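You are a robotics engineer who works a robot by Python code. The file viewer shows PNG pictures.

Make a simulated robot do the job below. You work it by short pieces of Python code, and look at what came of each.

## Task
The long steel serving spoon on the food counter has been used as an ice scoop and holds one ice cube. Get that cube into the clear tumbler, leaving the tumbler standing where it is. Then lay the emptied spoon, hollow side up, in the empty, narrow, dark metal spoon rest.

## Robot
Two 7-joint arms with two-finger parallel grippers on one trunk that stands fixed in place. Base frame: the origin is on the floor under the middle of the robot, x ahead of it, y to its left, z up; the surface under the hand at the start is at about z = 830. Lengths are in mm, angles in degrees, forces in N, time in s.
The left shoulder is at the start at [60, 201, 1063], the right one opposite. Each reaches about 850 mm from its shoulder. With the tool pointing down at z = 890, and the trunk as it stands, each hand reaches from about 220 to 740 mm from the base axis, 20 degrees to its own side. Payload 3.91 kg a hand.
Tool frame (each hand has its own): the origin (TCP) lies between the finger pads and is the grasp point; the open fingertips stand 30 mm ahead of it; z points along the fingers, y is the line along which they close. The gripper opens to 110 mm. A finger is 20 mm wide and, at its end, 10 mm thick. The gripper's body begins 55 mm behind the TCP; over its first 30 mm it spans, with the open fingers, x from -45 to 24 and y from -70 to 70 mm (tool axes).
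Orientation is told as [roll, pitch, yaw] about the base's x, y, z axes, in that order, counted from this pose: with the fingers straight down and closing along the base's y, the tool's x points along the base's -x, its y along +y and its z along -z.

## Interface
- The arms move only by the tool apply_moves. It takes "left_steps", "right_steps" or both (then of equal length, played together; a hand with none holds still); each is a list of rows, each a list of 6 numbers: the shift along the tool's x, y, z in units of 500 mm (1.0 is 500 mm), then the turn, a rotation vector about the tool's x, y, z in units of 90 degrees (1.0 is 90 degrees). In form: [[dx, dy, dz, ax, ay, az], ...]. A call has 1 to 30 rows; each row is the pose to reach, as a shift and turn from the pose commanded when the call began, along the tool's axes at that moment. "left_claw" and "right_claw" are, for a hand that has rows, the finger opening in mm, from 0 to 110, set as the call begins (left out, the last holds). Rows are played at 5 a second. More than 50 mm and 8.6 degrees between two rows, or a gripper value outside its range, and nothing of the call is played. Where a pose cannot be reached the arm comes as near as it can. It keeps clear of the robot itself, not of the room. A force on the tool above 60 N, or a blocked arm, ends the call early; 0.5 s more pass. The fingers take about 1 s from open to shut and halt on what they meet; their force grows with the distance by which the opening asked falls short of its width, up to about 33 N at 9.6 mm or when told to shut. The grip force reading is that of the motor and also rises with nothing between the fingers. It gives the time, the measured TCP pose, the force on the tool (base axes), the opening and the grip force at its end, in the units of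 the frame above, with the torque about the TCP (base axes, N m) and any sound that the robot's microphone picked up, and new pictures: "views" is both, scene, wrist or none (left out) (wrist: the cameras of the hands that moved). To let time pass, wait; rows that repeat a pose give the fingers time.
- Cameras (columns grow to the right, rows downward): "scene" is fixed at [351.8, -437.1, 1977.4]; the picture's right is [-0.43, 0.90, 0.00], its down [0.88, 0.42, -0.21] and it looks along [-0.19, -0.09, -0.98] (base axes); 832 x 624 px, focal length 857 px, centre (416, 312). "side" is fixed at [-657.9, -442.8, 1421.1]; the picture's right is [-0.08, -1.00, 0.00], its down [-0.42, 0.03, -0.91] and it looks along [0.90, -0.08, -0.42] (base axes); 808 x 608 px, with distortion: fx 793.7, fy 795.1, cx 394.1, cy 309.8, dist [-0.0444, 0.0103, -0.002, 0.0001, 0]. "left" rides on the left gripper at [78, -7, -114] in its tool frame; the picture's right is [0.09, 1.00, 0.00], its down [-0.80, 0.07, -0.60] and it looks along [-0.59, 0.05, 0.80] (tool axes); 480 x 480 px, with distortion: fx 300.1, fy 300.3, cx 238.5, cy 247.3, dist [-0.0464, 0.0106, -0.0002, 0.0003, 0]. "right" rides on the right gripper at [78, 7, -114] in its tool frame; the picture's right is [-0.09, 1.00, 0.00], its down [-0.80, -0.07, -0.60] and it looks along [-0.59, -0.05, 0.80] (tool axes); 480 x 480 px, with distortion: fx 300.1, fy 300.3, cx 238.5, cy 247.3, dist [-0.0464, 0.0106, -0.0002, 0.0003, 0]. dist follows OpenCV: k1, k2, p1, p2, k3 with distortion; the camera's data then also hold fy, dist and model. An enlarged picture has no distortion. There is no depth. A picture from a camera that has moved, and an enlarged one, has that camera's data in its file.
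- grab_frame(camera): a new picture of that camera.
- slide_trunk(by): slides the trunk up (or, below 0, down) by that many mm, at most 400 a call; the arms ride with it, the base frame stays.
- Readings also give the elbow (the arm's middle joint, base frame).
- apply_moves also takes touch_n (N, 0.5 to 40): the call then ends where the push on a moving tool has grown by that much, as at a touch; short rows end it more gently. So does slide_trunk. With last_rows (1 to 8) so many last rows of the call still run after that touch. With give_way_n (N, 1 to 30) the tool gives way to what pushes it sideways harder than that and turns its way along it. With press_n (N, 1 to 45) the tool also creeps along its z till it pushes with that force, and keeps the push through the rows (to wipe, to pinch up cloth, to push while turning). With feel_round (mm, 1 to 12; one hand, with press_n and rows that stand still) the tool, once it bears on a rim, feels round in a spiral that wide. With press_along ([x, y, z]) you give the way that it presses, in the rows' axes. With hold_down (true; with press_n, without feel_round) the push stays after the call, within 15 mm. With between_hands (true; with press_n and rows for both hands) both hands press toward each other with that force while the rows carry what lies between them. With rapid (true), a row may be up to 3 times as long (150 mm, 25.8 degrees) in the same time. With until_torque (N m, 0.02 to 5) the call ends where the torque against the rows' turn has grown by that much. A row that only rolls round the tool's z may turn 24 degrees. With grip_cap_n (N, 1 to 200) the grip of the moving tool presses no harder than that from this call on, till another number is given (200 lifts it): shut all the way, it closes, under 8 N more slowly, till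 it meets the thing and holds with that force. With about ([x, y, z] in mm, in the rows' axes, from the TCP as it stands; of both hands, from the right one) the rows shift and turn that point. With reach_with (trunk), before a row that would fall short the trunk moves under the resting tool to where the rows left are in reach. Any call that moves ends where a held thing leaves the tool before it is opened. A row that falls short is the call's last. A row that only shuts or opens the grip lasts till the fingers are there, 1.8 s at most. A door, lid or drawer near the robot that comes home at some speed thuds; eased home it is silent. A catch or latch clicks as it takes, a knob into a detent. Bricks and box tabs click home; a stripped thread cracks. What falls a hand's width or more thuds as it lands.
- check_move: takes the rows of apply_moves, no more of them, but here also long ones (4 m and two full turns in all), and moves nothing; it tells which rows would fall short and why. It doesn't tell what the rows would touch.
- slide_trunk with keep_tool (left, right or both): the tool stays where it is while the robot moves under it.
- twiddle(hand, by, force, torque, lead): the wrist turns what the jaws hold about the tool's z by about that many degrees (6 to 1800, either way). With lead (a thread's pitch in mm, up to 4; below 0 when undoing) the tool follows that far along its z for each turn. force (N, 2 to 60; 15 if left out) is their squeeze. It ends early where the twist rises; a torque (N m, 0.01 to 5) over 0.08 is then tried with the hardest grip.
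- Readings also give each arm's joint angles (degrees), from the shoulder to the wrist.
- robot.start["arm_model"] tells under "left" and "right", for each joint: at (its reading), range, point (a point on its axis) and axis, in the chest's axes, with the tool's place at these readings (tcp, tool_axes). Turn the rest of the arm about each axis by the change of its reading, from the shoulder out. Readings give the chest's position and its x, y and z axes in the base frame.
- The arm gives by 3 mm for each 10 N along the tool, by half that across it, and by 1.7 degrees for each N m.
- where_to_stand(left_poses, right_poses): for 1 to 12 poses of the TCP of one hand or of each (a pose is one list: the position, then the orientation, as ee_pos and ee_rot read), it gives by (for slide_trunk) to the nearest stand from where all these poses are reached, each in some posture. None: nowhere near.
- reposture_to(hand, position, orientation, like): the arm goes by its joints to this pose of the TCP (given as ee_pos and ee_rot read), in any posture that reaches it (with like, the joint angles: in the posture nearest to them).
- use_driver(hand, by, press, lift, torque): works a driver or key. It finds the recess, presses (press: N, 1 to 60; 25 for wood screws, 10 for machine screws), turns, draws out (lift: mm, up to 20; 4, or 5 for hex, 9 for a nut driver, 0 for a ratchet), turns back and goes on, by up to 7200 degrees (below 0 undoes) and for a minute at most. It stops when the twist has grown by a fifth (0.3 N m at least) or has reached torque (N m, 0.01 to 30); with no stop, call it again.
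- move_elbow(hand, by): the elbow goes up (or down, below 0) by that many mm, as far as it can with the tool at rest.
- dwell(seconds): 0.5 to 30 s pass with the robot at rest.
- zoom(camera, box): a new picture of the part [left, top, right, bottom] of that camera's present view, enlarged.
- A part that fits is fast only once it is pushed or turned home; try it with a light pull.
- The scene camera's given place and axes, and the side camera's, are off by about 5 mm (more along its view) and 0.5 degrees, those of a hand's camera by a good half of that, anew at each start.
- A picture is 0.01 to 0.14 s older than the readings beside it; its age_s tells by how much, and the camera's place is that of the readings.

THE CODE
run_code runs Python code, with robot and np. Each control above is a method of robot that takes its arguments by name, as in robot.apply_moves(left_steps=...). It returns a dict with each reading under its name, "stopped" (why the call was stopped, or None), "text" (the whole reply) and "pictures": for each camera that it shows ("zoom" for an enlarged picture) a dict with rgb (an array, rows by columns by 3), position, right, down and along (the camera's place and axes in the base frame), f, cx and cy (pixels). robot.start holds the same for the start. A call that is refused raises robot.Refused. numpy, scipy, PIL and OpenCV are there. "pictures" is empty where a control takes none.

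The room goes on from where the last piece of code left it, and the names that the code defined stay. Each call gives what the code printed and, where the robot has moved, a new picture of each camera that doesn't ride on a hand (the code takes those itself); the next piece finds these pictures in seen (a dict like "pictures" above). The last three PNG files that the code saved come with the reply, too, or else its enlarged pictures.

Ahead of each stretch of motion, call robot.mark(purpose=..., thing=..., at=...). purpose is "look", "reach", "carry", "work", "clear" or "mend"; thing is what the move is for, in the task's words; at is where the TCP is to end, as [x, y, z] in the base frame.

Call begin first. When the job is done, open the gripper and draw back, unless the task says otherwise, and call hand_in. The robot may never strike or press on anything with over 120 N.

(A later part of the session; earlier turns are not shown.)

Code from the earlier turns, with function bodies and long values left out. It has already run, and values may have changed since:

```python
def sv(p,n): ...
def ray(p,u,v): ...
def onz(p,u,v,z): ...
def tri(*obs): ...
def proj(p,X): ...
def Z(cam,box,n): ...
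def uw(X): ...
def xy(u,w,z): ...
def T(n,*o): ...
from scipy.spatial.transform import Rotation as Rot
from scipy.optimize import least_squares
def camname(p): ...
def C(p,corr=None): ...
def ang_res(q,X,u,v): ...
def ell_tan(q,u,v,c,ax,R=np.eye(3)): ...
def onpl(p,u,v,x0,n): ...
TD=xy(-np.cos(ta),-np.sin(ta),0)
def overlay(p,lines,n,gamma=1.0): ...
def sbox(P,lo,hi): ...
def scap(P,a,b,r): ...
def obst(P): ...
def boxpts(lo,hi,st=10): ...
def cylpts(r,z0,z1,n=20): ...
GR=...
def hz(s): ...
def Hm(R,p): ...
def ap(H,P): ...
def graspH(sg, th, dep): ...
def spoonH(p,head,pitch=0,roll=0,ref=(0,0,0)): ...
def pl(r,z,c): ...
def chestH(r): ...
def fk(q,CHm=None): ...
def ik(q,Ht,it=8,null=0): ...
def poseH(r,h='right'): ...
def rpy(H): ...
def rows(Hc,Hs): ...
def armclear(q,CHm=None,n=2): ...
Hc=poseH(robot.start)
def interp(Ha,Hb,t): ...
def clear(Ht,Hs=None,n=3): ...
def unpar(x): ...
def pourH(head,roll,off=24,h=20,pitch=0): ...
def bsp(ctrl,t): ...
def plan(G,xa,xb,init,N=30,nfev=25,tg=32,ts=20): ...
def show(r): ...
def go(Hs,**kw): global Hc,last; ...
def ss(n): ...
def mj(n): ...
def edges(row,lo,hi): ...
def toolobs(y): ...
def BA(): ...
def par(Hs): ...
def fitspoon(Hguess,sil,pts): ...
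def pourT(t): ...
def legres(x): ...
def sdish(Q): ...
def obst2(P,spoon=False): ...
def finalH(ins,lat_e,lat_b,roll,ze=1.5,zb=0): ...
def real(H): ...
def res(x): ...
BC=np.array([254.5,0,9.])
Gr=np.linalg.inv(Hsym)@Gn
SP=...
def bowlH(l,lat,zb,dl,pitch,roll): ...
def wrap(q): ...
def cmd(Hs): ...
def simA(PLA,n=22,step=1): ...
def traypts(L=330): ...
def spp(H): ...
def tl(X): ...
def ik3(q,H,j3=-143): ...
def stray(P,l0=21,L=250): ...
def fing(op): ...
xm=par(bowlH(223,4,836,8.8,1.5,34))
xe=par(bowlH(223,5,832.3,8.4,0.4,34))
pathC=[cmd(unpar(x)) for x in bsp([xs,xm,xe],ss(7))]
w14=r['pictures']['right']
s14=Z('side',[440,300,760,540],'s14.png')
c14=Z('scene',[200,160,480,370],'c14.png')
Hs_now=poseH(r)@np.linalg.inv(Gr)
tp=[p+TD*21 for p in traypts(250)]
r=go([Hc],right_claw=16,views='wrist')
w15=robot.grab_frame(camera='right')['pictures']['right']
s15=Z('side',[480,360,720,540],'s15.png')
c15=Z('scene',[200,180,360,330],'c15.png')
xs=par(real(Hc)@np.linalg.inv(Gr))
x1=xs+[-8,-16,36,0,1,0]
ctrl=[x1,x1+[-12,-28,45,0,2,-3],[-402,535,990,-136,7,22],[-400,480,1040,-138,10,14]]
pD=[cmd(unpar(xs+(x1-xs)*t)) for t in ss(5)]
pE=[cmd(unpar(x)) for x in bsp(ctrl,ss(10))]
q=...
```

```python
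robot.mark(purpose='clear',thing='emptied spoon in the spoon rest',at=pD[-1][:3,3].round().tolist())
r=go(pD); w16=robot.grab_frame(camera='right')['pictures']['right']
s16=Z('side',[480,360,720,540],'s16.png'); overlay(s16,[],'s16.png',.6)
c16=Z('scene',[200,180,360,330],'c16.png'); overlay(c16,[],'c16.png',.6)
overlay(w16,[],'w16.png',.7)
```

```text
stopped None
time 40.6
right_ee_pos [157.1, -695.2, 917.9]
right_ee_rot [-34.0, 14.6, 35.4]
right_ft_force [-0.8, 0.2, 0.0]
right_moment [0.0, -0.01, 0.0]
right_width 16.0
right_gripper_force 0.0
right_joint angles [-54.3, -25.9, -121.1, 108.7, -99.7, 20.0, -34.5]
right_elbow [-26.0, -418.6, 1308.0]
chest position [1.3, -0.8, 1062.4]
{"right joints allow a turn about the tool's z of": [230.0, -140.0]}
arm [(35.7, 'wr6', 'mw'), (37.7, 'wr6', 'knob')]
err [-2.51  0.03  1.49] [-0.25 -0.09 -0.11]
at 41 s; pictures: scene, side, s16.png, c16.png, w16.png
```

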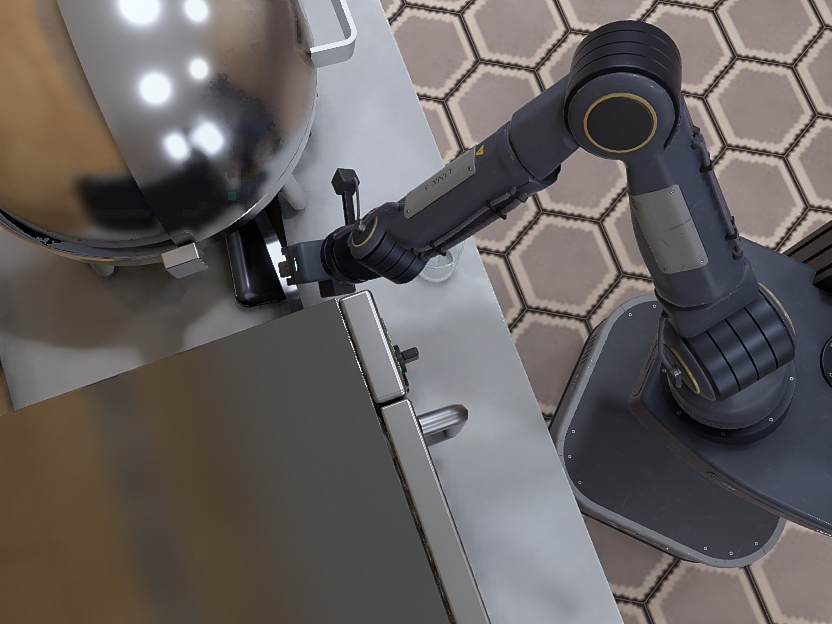

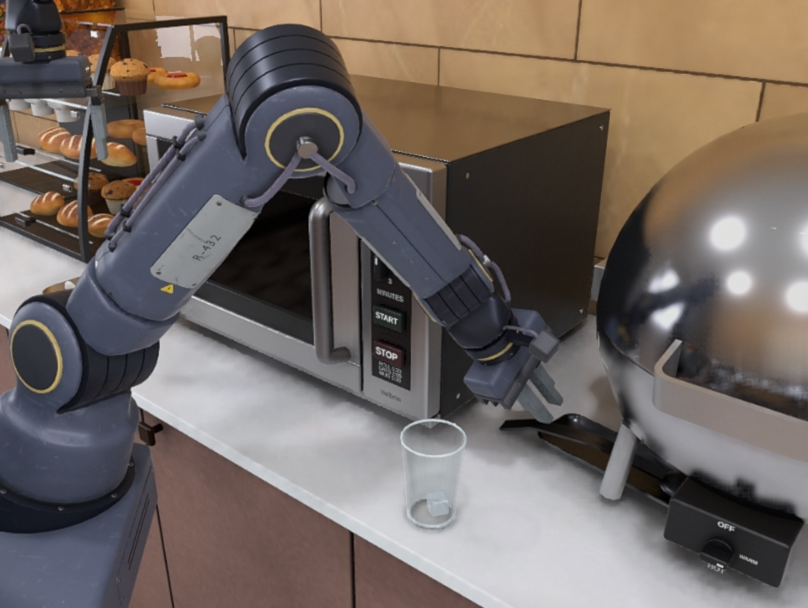

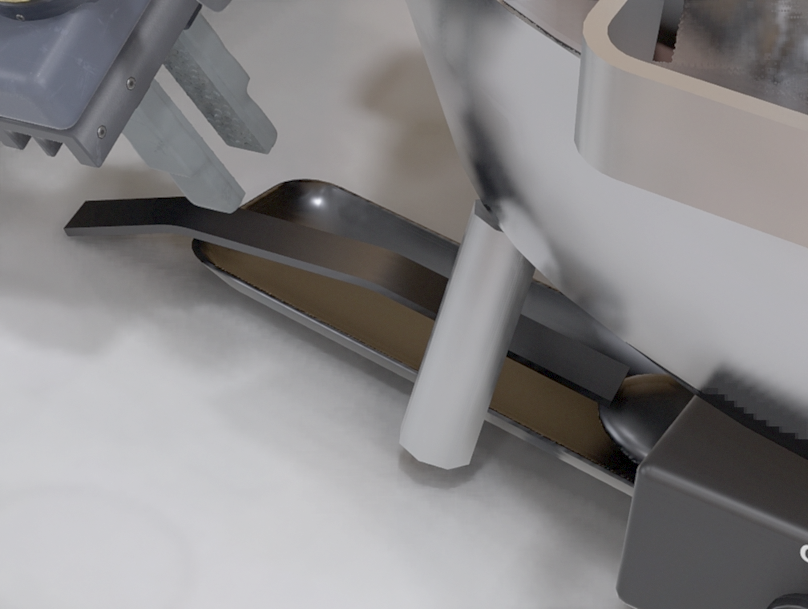

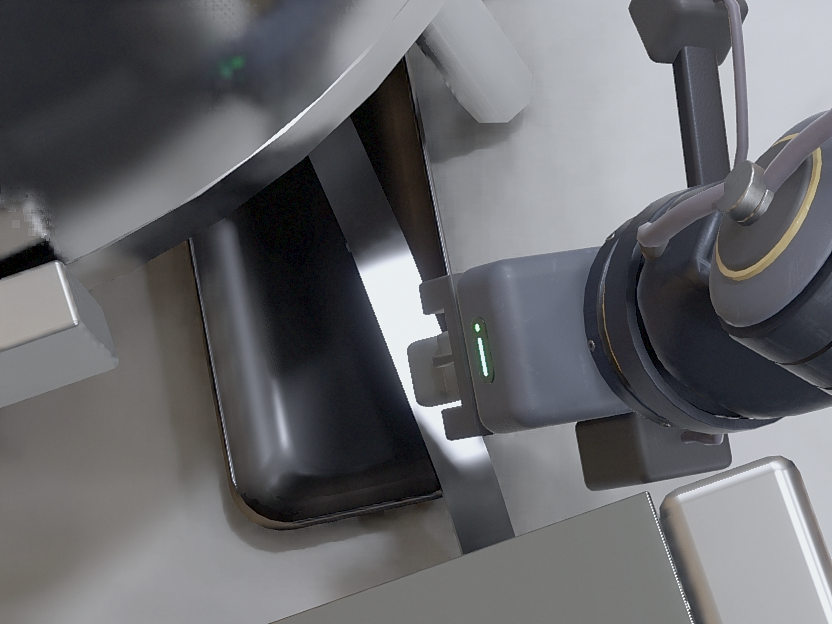

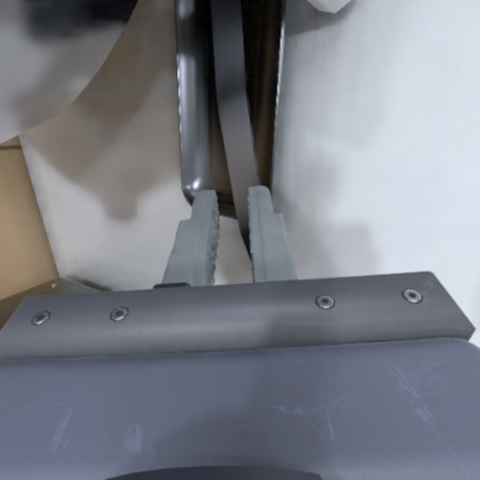

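```python
Hguess=bowlH(223,7,833,8.4,-0.6,0)
def HH(x): return Hguess@Hm(np.eye(3),BC)@Hm(Rot.from_rotvec(np.radians(x[3:])).as_matrix(),x[:3])@Hm(np.eye(3),-BC)
def edgeres(H,p,u,v,y,dz):
    s_=np.linspace(0,219,440); P=ap(H,np.c_[s_,np.full_like(s_,y),hz(s_)+2.3+dz]); o,d=ray(C(p),u,v); w=P-o; return np.linalg.norm(w-np.outer(w@d,d),axis=1).min()
def res(x):
    H=HH(x)
    r=[ell_tan(C(s16),u,v,ap(H,BC),np.array([41,25,9.]),H[:3,:3])*20 for u,v in [(600,420),(612,445),(635,462),(645,374),(675,378)]]
    for X,p,u,v in [([219.8,-8.8,19.2],s16,611,401),([219.8,8.8,19.2],s16,629,371),([-.5,-8.8,6],s16,64,229),([-.5,8.8,6],s16,85,201)]: r+=list(ang_res(C(p),ap(H,X),u,v))
    for p,u,v,y,dz in [(c16,310,155,8.8,2),(c16,351,120,-8.8,2),(c16,360,275,8.8,2),(c16,410,250,-8.8,2),(c16,430,458,8.8,2),(c16,483,440,-8.8,2),(c16,461,552,8.8,2),(c16,514,537,-8.8,2),(s16,180,197,8.8,2),(s16,300,227,8.8,2),(s16,380,247,8.8,2),(s16,300,268,-8.8,-2),(s16,165,232,-8.8,-2)]: r.append(edgeres(H,p,u,v,y,dz))
    return r
s=least_squares(res,np.zeros(6)); Hs_f=HH(s.x); print(s.x,np.abs(s.fun).max(),par(Hs_f),'tilt',np.degrees(np.arccos(Hs_f[2,2])))
print('bowl',tl(ap(Hs_f,BC)),'low',ap(Hs_f,SP[SP[:,0]>220])[:,2].min(),'end',tl(ap(Hs_f,[.5,0,4])),'at rim',tl(ap(Hs_f,[55,0,hz(55)+2])),'mid',tl(ap(Hs_f,[147,0,20])))
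```

```text
[-1.14 -1.77 -0.74 13.89 -0.14  1.5 ] 0.97926741214835 [-374.09  632.42  856.93 -131.98   -0.92   13.87] tilt 13.898171773245261
bowl [222.1   5.1 841.2] low 830.6589304504313 end [-28.2 -37.3 832.3] at rim [ 26.1 -34.  858.1] mid [116.5 -16.  850.2]
at 41 s; pictures: none, as the robot has not moved
```

```python
GR['fing']=np.r_[boxpts([-10,-23,-55],[10,23,0]),boxpts([-10,-18,0],[10,18,30])]
ERR=np.array([-2.1,0.4,1.8])
sN=98; cN=ap(Hs_f,[sN,0,hz(sN)+2.3]); print(tl(cN))
Rn=(unpar([0,0,0,-132,1.4,33])@Gr)[:3,:3]
side=np.array([-np.sin(np.radians(-132)),np.cos(np.radians(-132)),0]); print(Rn[:,1]@side)
HN0=Hm(Rn,cN-Rn@np.array([0,1.0,24.5])); HN1=Hm(Rn,HN0[:3,3]+side*(3.5+7.5))
for H in (HN0,HN1):
    q=ik3(np.array(r['right_joint angles']),H,-130); print(uw(H[:3,3]),clear(H,None,4),armclear(q),'rim',stray(ap(H,fing(16))).min())
Hn=real(Hc)
ctrl=[Hn[:3,3],HN0[:3,3]-Rn[:,2]*30,HN0[:3,3]-Rn[:,2]*14,HN0[:3,3]]
pN=[]
for t in ss(7):
    H=interp(Hn,HN0,t); H[:3,3]=bsp(ctrl,t); pN.append(H)
pN+=[interp(HN0,HN1,t) for t in ss(5)]
for H in pN: print(ap(np.linalg.inv(H),cN),clear(H,None,1))
```

```text
[ 68.6 -27.6 862.7]
-0.8521705618382083
[-402.   621.4  883.1] [(13.0, 'cam', 'dish'), (27.5, 'body', 'dish'), (42.2, 'wrist', 'mw'), (48.9, 'flange', 'dish')] [(42.6, 'wr6', 'mw'), (51.4, 'fore', 'mw')] rim 1.9697643483074203
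[-401.5  632.4  883.1] [(5.7, 'cam', 'dish'), (24.9, 'body', 'dish'), (38.8, 'wrist', 'mw'), (44.1, 'flange', 'dish')] [(39.5, 'wr6', 'mw'), (48.1, 'fore', 'mw')] rim 10.292867807166536
[ 7.56  3.89 66.48] [(31.8, 'wrist', 'mw')]
[ 4.5   2.88 60.15] [(33.1, 'cam', 'dish')]
[ 1.81  1.93 51.36] [(27.3, 'cam', 'dish')]
[ 0.4   1.34 41.73] [(21.9, 'cam', 'dish')]
[-0.    1.09 33.03] [(17.4, 'cam', 'dish')]
[-0.02  1.02 26.84] [(14.2, 'cam', 'dish')]
[ 0.   1.  24.5] [(13.0, 'cam', 'dish')]
[ 0.21  1.97 23.94] [(12.3, 'cam', 'dish')]
[ 0.7  4.3 22.6] [(10.5, 'cam', 'dish')]
[ 1.28  7.07 21.  ] [(8.3, 'cam', 'dish')]
[ 1.77  9.4  19.66] [(6.5, 'cam', 'dish')]
[ 1.97 10.37 19.09] [(5.7, 'cam', 'dish')]
at 41 s; pictures: none, as the robot has not moved
```

```python
sN=93; cN=ap(Hs_f,[sN,0,hz(sN)+2.3])
Rn=(unpar([0,0,0,-132,-2,34])@Gr)[:3,:3]
HN0=Hm(Rn,cN-Rn@np.array([0,1.5,25.5])); HN1=Hm(Rn,HN0[:3,3]+side*(3.0+7.5))
mins=[]
for H in (HN0,HN1):
    q=ik3(np.array(r['right_joint angles']),H,-130); print(uw(H[:3,3]),clear(H,None,4),armclear(q),'rim',stray(ap(H,fing(16))).min()); mins+=[clear(H,None,1)[0][0],armclear(q)[0][0]]
assert min(mins)>15 and stray(ap(HN0,fing(16))).min()>1.5
ctrl=[Hn[:3,3],HN0[:3,3]-Rn[:,2]*28,HN0[:3,3]-Rn[:,2]*14,HN0[:3,3]]
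pN=[]
for t in ss(7):
    H=interp(Hn,HN0,t); H[:3,3]=bsp(ctrl,t); pN.append(H)
pN+=[interp(HN0,HN1,t) for t in ss(5)]
for H in pN: H[:3,3]-=ERR
robot.mark(purpose='mend',thing='spoon in the spoon rest, to lie level with its hollow side up',at=pN[-1][:3,3].round().tolist())
r=go(pN,touch_n=3); w17=robot.grab_frame(camera='right')['pictures']['right']
s17=Z('side',[480,360,720,540],'s17.png'); overlay(s17,[],'s17.png',.6)
c17=Z('scene',[200,180,360,330],'c17.png'); overlay(c17,[],'c17.png',.6)
overlay(w17,[],'w17.png',.7)
```

```text
[-395.5  620.7  883. ] [(24.7, 'cam', 'dish'), (29.2, 'wrist', 'mw'), (37.9, 'body', 'dish'), (41.8, 'wrist', 'knob')] [(36.0, 'wr6', 'mw'), (38.9, 'fore', 'mw')] rim 1.7742850394101888
[-395.   631.2  883. ] [(18.1, 'cam', 'dish'), (23.5, 'wrist', 'mw'), (35.4, 'body', 'dish'), (40.9, 'wrist', 'knob')] [(29.1, 'wr6', 'mw'), (34.8, 'fore', 'mw')] rim 9.333494969372682
stopped None
time 43.8
right_ee_pos [167.9, -725.6, 882.1]
right_ee_rot [-34.6, 17.7, 36.7]
right_ft_force [-0.2, 0.7, 1.2]
right_moment [0.01, 0.0, -0.02]
right_width 16.0
right_gripper_force 0.1
right_joint angles [-60.7, -35.8, -123.5, 102.7, -111.1, 26.1, -31.6]
right_elbow [-37.1, -458.7, 1262.1]
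chest position [1.3, -0.9, 1062.4]
{"right joints allow a turn about the tool's z of": [230.0, -150.0]}
arm [(28.3, 'wr6', 'mw'), (36.6, 'fore', 'mw')]
err [-1.25  0.42  0.89] [-0.04 -0.23 -0.08]
at 44 s; pictures: scene, side, s17.png, c17.png, w17.png
```

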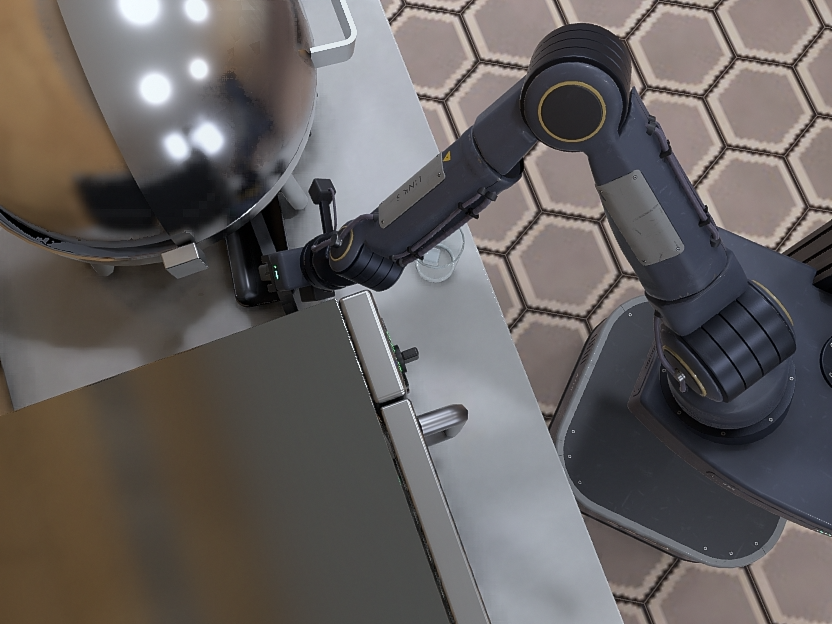

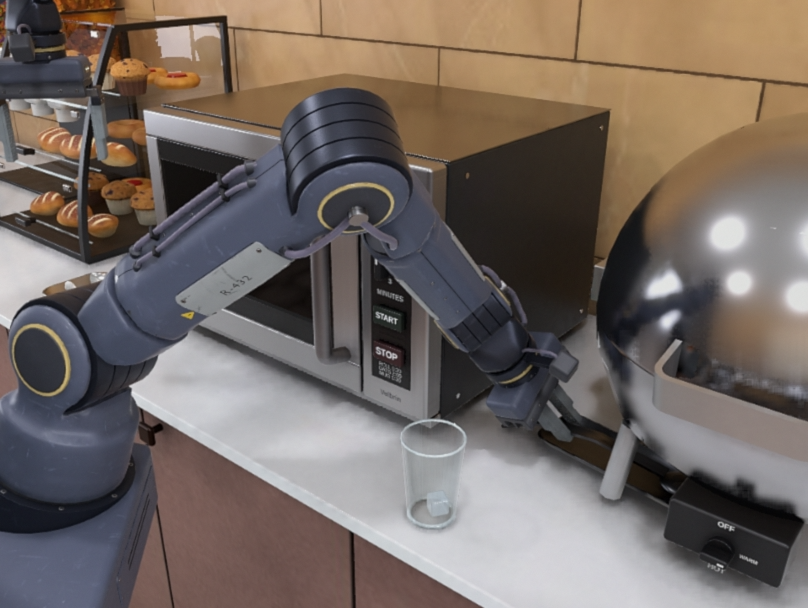

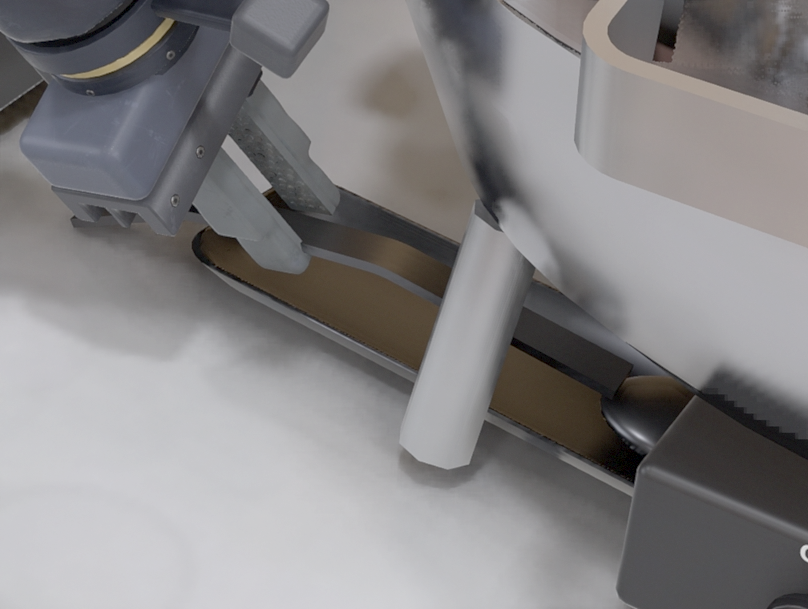

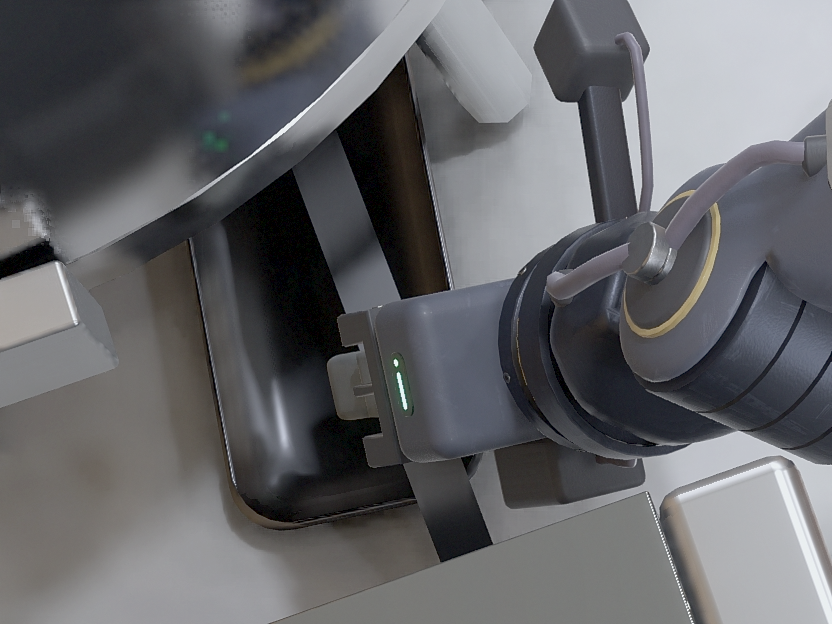

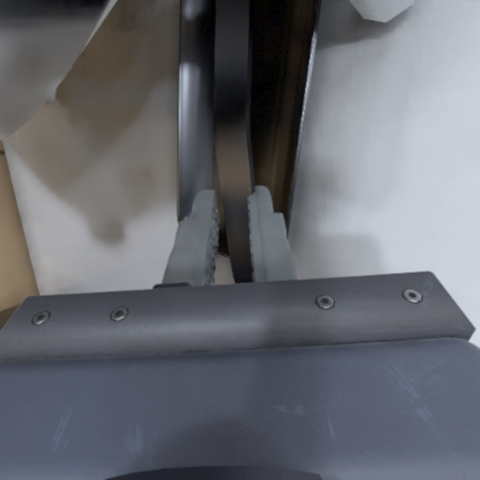

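```python
def fitrest(sil_,pts,edg):
    def res(x):
        H=HH(x)
        r=[ell_tan(C(p),u,v,ap(H,BC),np.array([41,25,9.]),H[:3,:3])*20 for p,u,v in sil_]
        for X,p,u,v in pts: r+=list(ang_res(C(p),ap(H,X),u,v))
        for e in edg: r.append(edgeres(H,*e))
        return r
    s=least_squares(res,np.zeros(6)); H=HH(s.x); print(np.abs(s.fun).max(),par(H),'tilt',np.degrees(np.arccos(H[2,2])))
    print('bowl',tl(ap(H,BC)),'end',tl(ap(H,[.5,0,4])),'at rim',tl(ap(H,[55,0,hz(55)+2])),'mid',tl(ap(H,[147,0,20]))); return H
Hs_f2=fitrest([(s17,602,410),(s17,614,435),(s17,643,456),(s17,650,376),(s17,675,380)],[([219.8,-8.8,19.2],s17,615,389),([219.8,8.8,19.2],s17,633,365),([-.5,-8.8,6],s17,71,219)],
 [(c17,293,170,8.8,2),(c17,335,132,-8.8,2),(c17,343,305,8.8,2),(c17,398,292,-8.8,2),(c17,405,468,8.8,2),(c17,461,460,-8.8,2),(c17,441,560,8.8,2),(c17,493,543,-8.8,2),(s17,340,222,8.8,2),(s17,395,238,8.8,2),(s17,330,260,-8.8,-2),(s17,430,299,-8.8,-2)])
print(ap(np.linalg.inv(poseH(r))@Hs_f2,[sN,0,hz(sN)+2.3]))
```

```text
1.021796610285296 [-373.89  640.28  858.32 -132.91   -0.97    3.6 ] tilt 3.7263729678315847
bowl [222.1   6.4 842.3] end [-28.7 -32.7 833. ] at rim [ 24.9 -25.9 859.5] mid [115.9 -11.  851.4]
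[ 2.04  2.65 22.38]
at 44 s; pictures: none, as the robot has not moved
```

```python
Hu=Hc@Hm(np.eye(3),[0,0,-40])
robot.mark(purpose='clear',thing='emptied spoon in the spoon rest',at=Hu[:3,3].round().tolist())
r=go([interp(Hc,Hu,t) for t in ss(5)])
s18=Z('side',[480,360,720,540],'s18.png'); overlay(s18,[],'s18.png',.6)
c18=Z('scene',[200,180,360,330],'c18.png'); overlay(c18,[],'c18.png',.6)
```

```text
stopped None
time 45.0
right_ee_pos [161.5, -702.0, 914.1]
right_ee_rot [-34.5, 18.1, 36.8]
right_ft_force [0.7, -0.2, 0.0]
right_moment [0.0, 0.0, 0.0]
right_width 16.0
right_gripper_force 0.1
right_joint angles [-56.7, -27.7, -121.6, 108.2, -107.1, 23.5, -30.8]
right_elbow [-25.0, -426.4, 1300.0]
chest position [1.3, -0.7, 1062.7]
{"right joints allow a turn about the tool's z of": [230.0, -150.0]}
arm [(26.5, 'wr6', 'mw'), (32.2, 'fore', 'mw')]
err [-2.2  -0.14  1.48] [-0.21  0.14 -0.01]
at 45 s; pictures: scene, side, s18.png, c18.png
```

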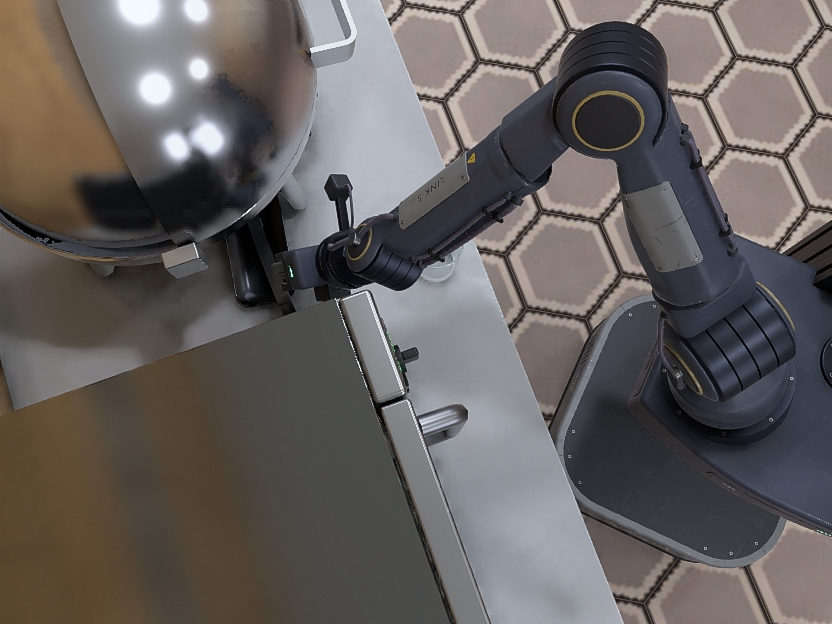

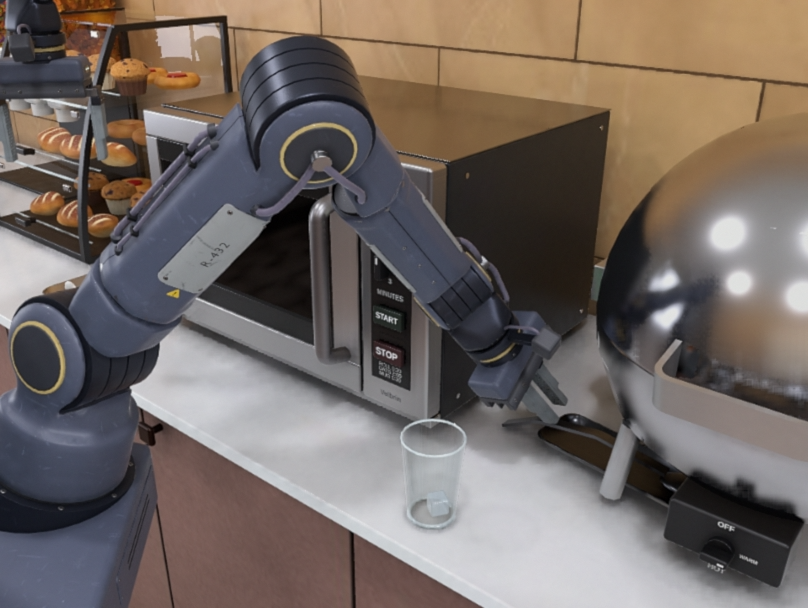

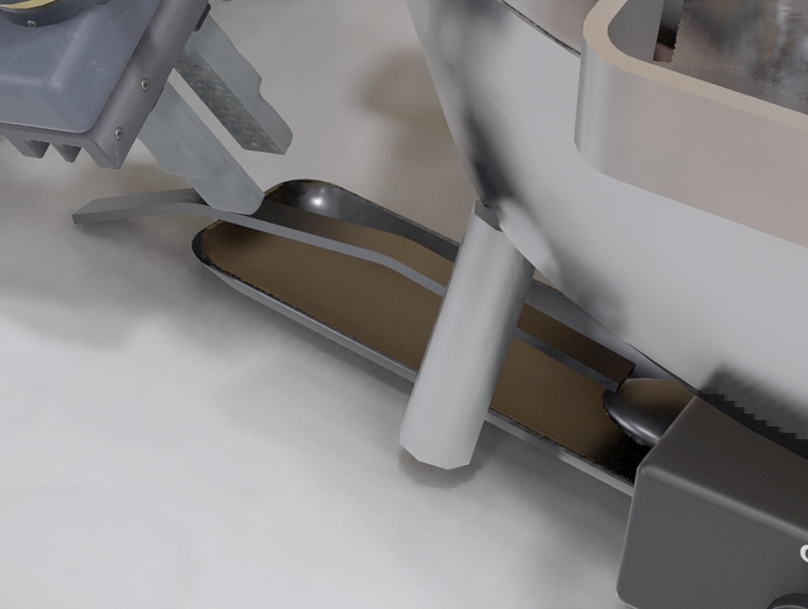

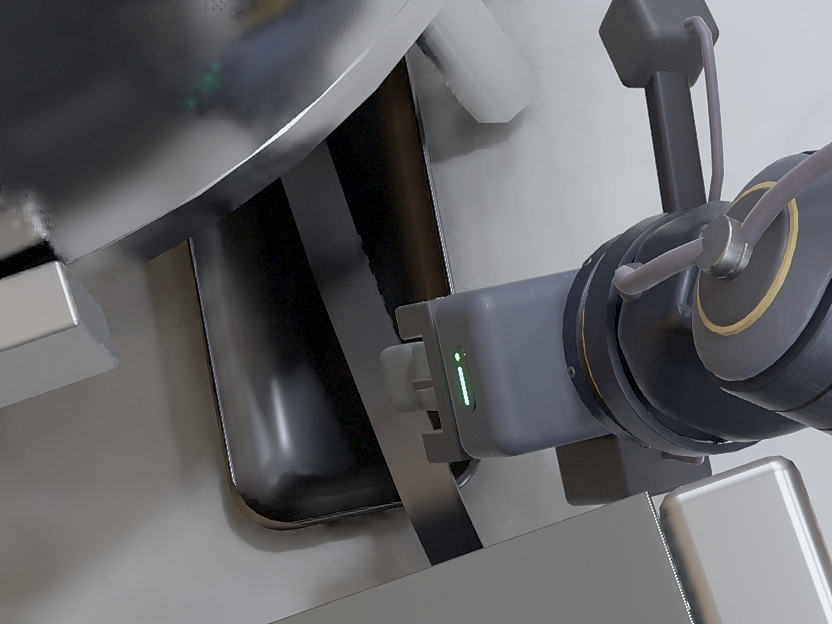

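```python
Hs_f3=fitrest([(s18,603,403),(s18,617,427),(s18,650,448),(s18,655,379),(s18,678,383)],[([219.8,-8.8,19.2],s18,618,383),([219.8,8.8,19.2],s18,635,364),([-.5,-8.8,6],s18,72,215),([-.5,8.8,6],s18,95,200)],
 [(c18,281,180,8.8,2),(c18,326,141,-8.8,2),(c18,328,310,8.8,2),(c18,380,290,-8.8,2),(c18,399,495,8.8,2),(c18,458,485,-8.8,2),(c18,431,563,8.8,2),(c18,483,546,-8.8,2),(s18,330,218,8.8,2),(s18,400,236,8.8,2),(s18,330,251,-8.8,-2),(s18,430,291,-8.8,-2)])
GR['fing']=np.r_[boxpts([-10,-70,-75],[10,70,0]),boxpts([-10,-65,0],[10,65,30])]
x1=par(real(Hc)@np.linalg.inv(Gr))
ctrl=[x1,x1+[-9,-32,48,-1,4,-3],[-401,535,992,-136,7,22],[-400,480,1040,-138,10,14]]
pE=[cmd(unpar(x)) for x in bsp(ctrl,ss(11))]
q=np.array(r['right_joint angles']); cl=[]
for H in pE: q=ik(q,H); cl+=[clear(real(H),None,1)[0],armclear(q,n=1)[0]]
print(min(cl)); assert min(cl)[0]>18 and Hs_f3[2,2]>np.cos(np.radians(9))
robot.mark(purpose='clear',thing='emptied spoon in the spoon rest',at=pE[-1][:3,3].round().tolist())
r=go(pE,right_claw=110); print(r.get('heard'))
s19=Z('side',[380,350,720,560],'s19.png')
c19=Z('scene',[200,160,480,370],'c19.png'); overlay(c19,[traypts(250)],'c19.png',.7)
w19=robot.grab_frame(camera='right')['pictures']['right']; sv(w19,'w19.png')
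```

```text
1.2720126028124357 [-373.78  644.36  857.87 -132.82   -1.     -3.73] tilt 3.861789813156066
bowl [221.9   8.3 841.9] end [-28.8 -31.8 832.5] at rim [ 24.3 -21.7 859. ] mid [115.4  -7.9 851. ]
(22.2, 'fing', 'dish')
stopped None
time 47.7
right_ee_pos [53.9, -617.4, 1058.9]
right_ee_rot [-12.6, 8.8, 37.7]
right_ft_force [-0.4, 0.1, -0.1]
right_moment [-0.01, -0.02, 0.02]
right_width 109.6
right_gripper_force 0.0
right_joint angles [1.7, -27.3, -62.9, 102.0, -41.4, 59.7, -96.4]
right_elbow [-94.9, -301.6, 1348.4]
chest position [1.0, -0.5, 1062.8]
{"right joints allow a turn about the tool's z of": [300.0, -90.0]}
arm [(108.7, 'wr6', 'mw'), (131.7, 'fore', 'mw')]
err [-1.65  0.57  1.36] [-0.19 -0.05  0.34]
None
at 48 s; pictures: scene, side, s19.png, c19.png, w19.png
```

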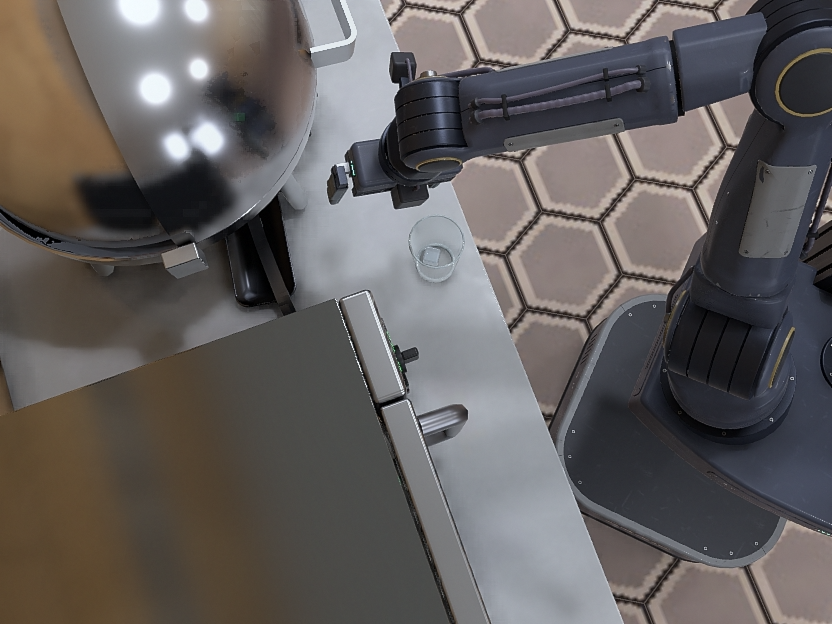

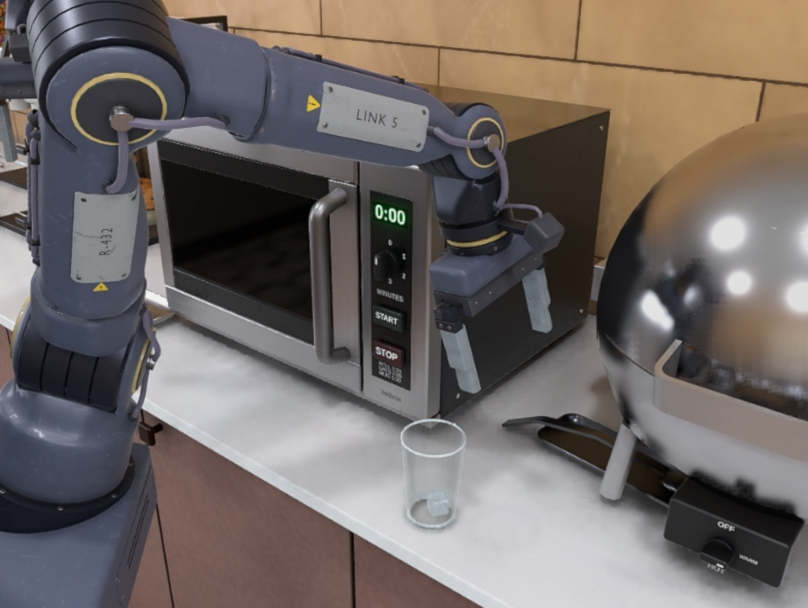

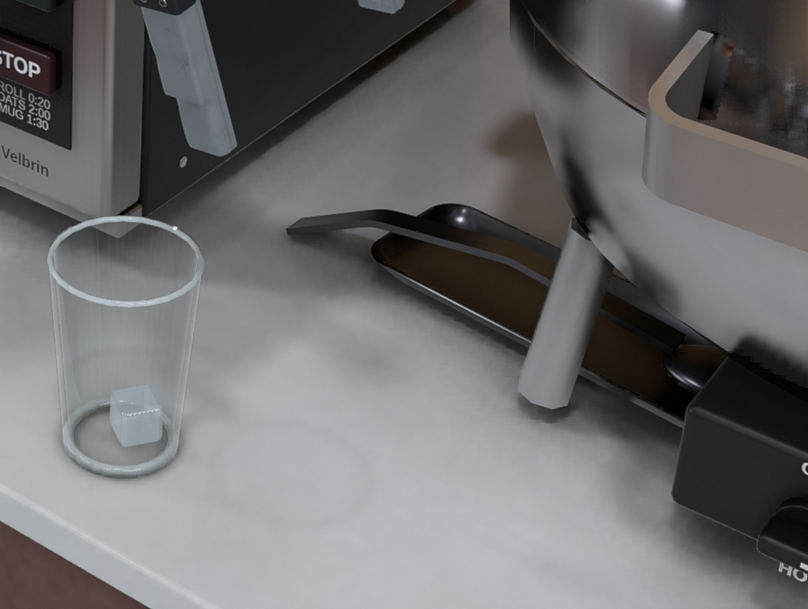

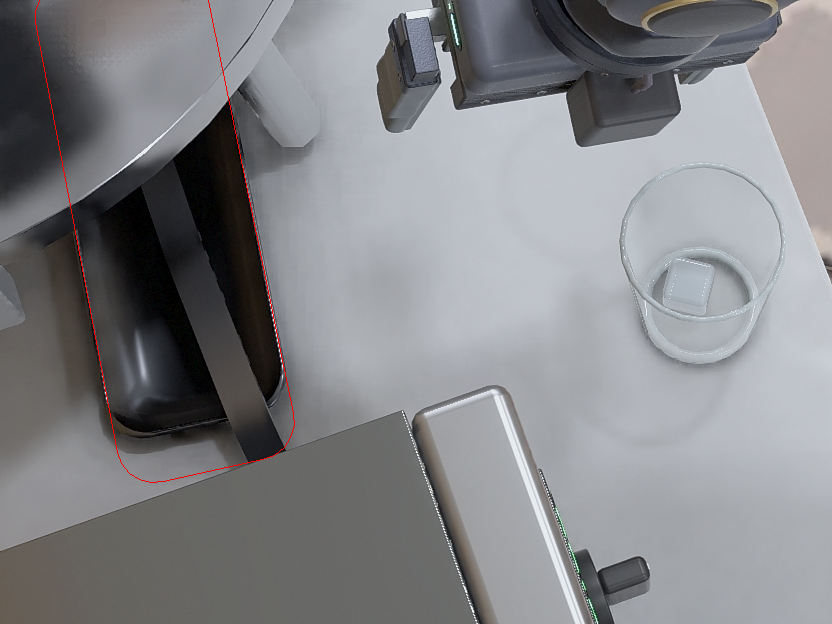

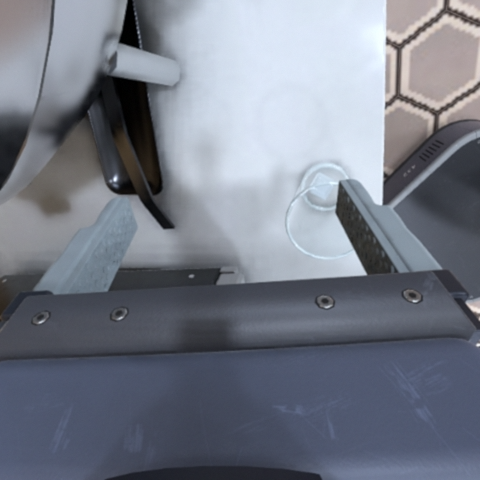

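Request:
hand_in()

```text
Handed in.
```

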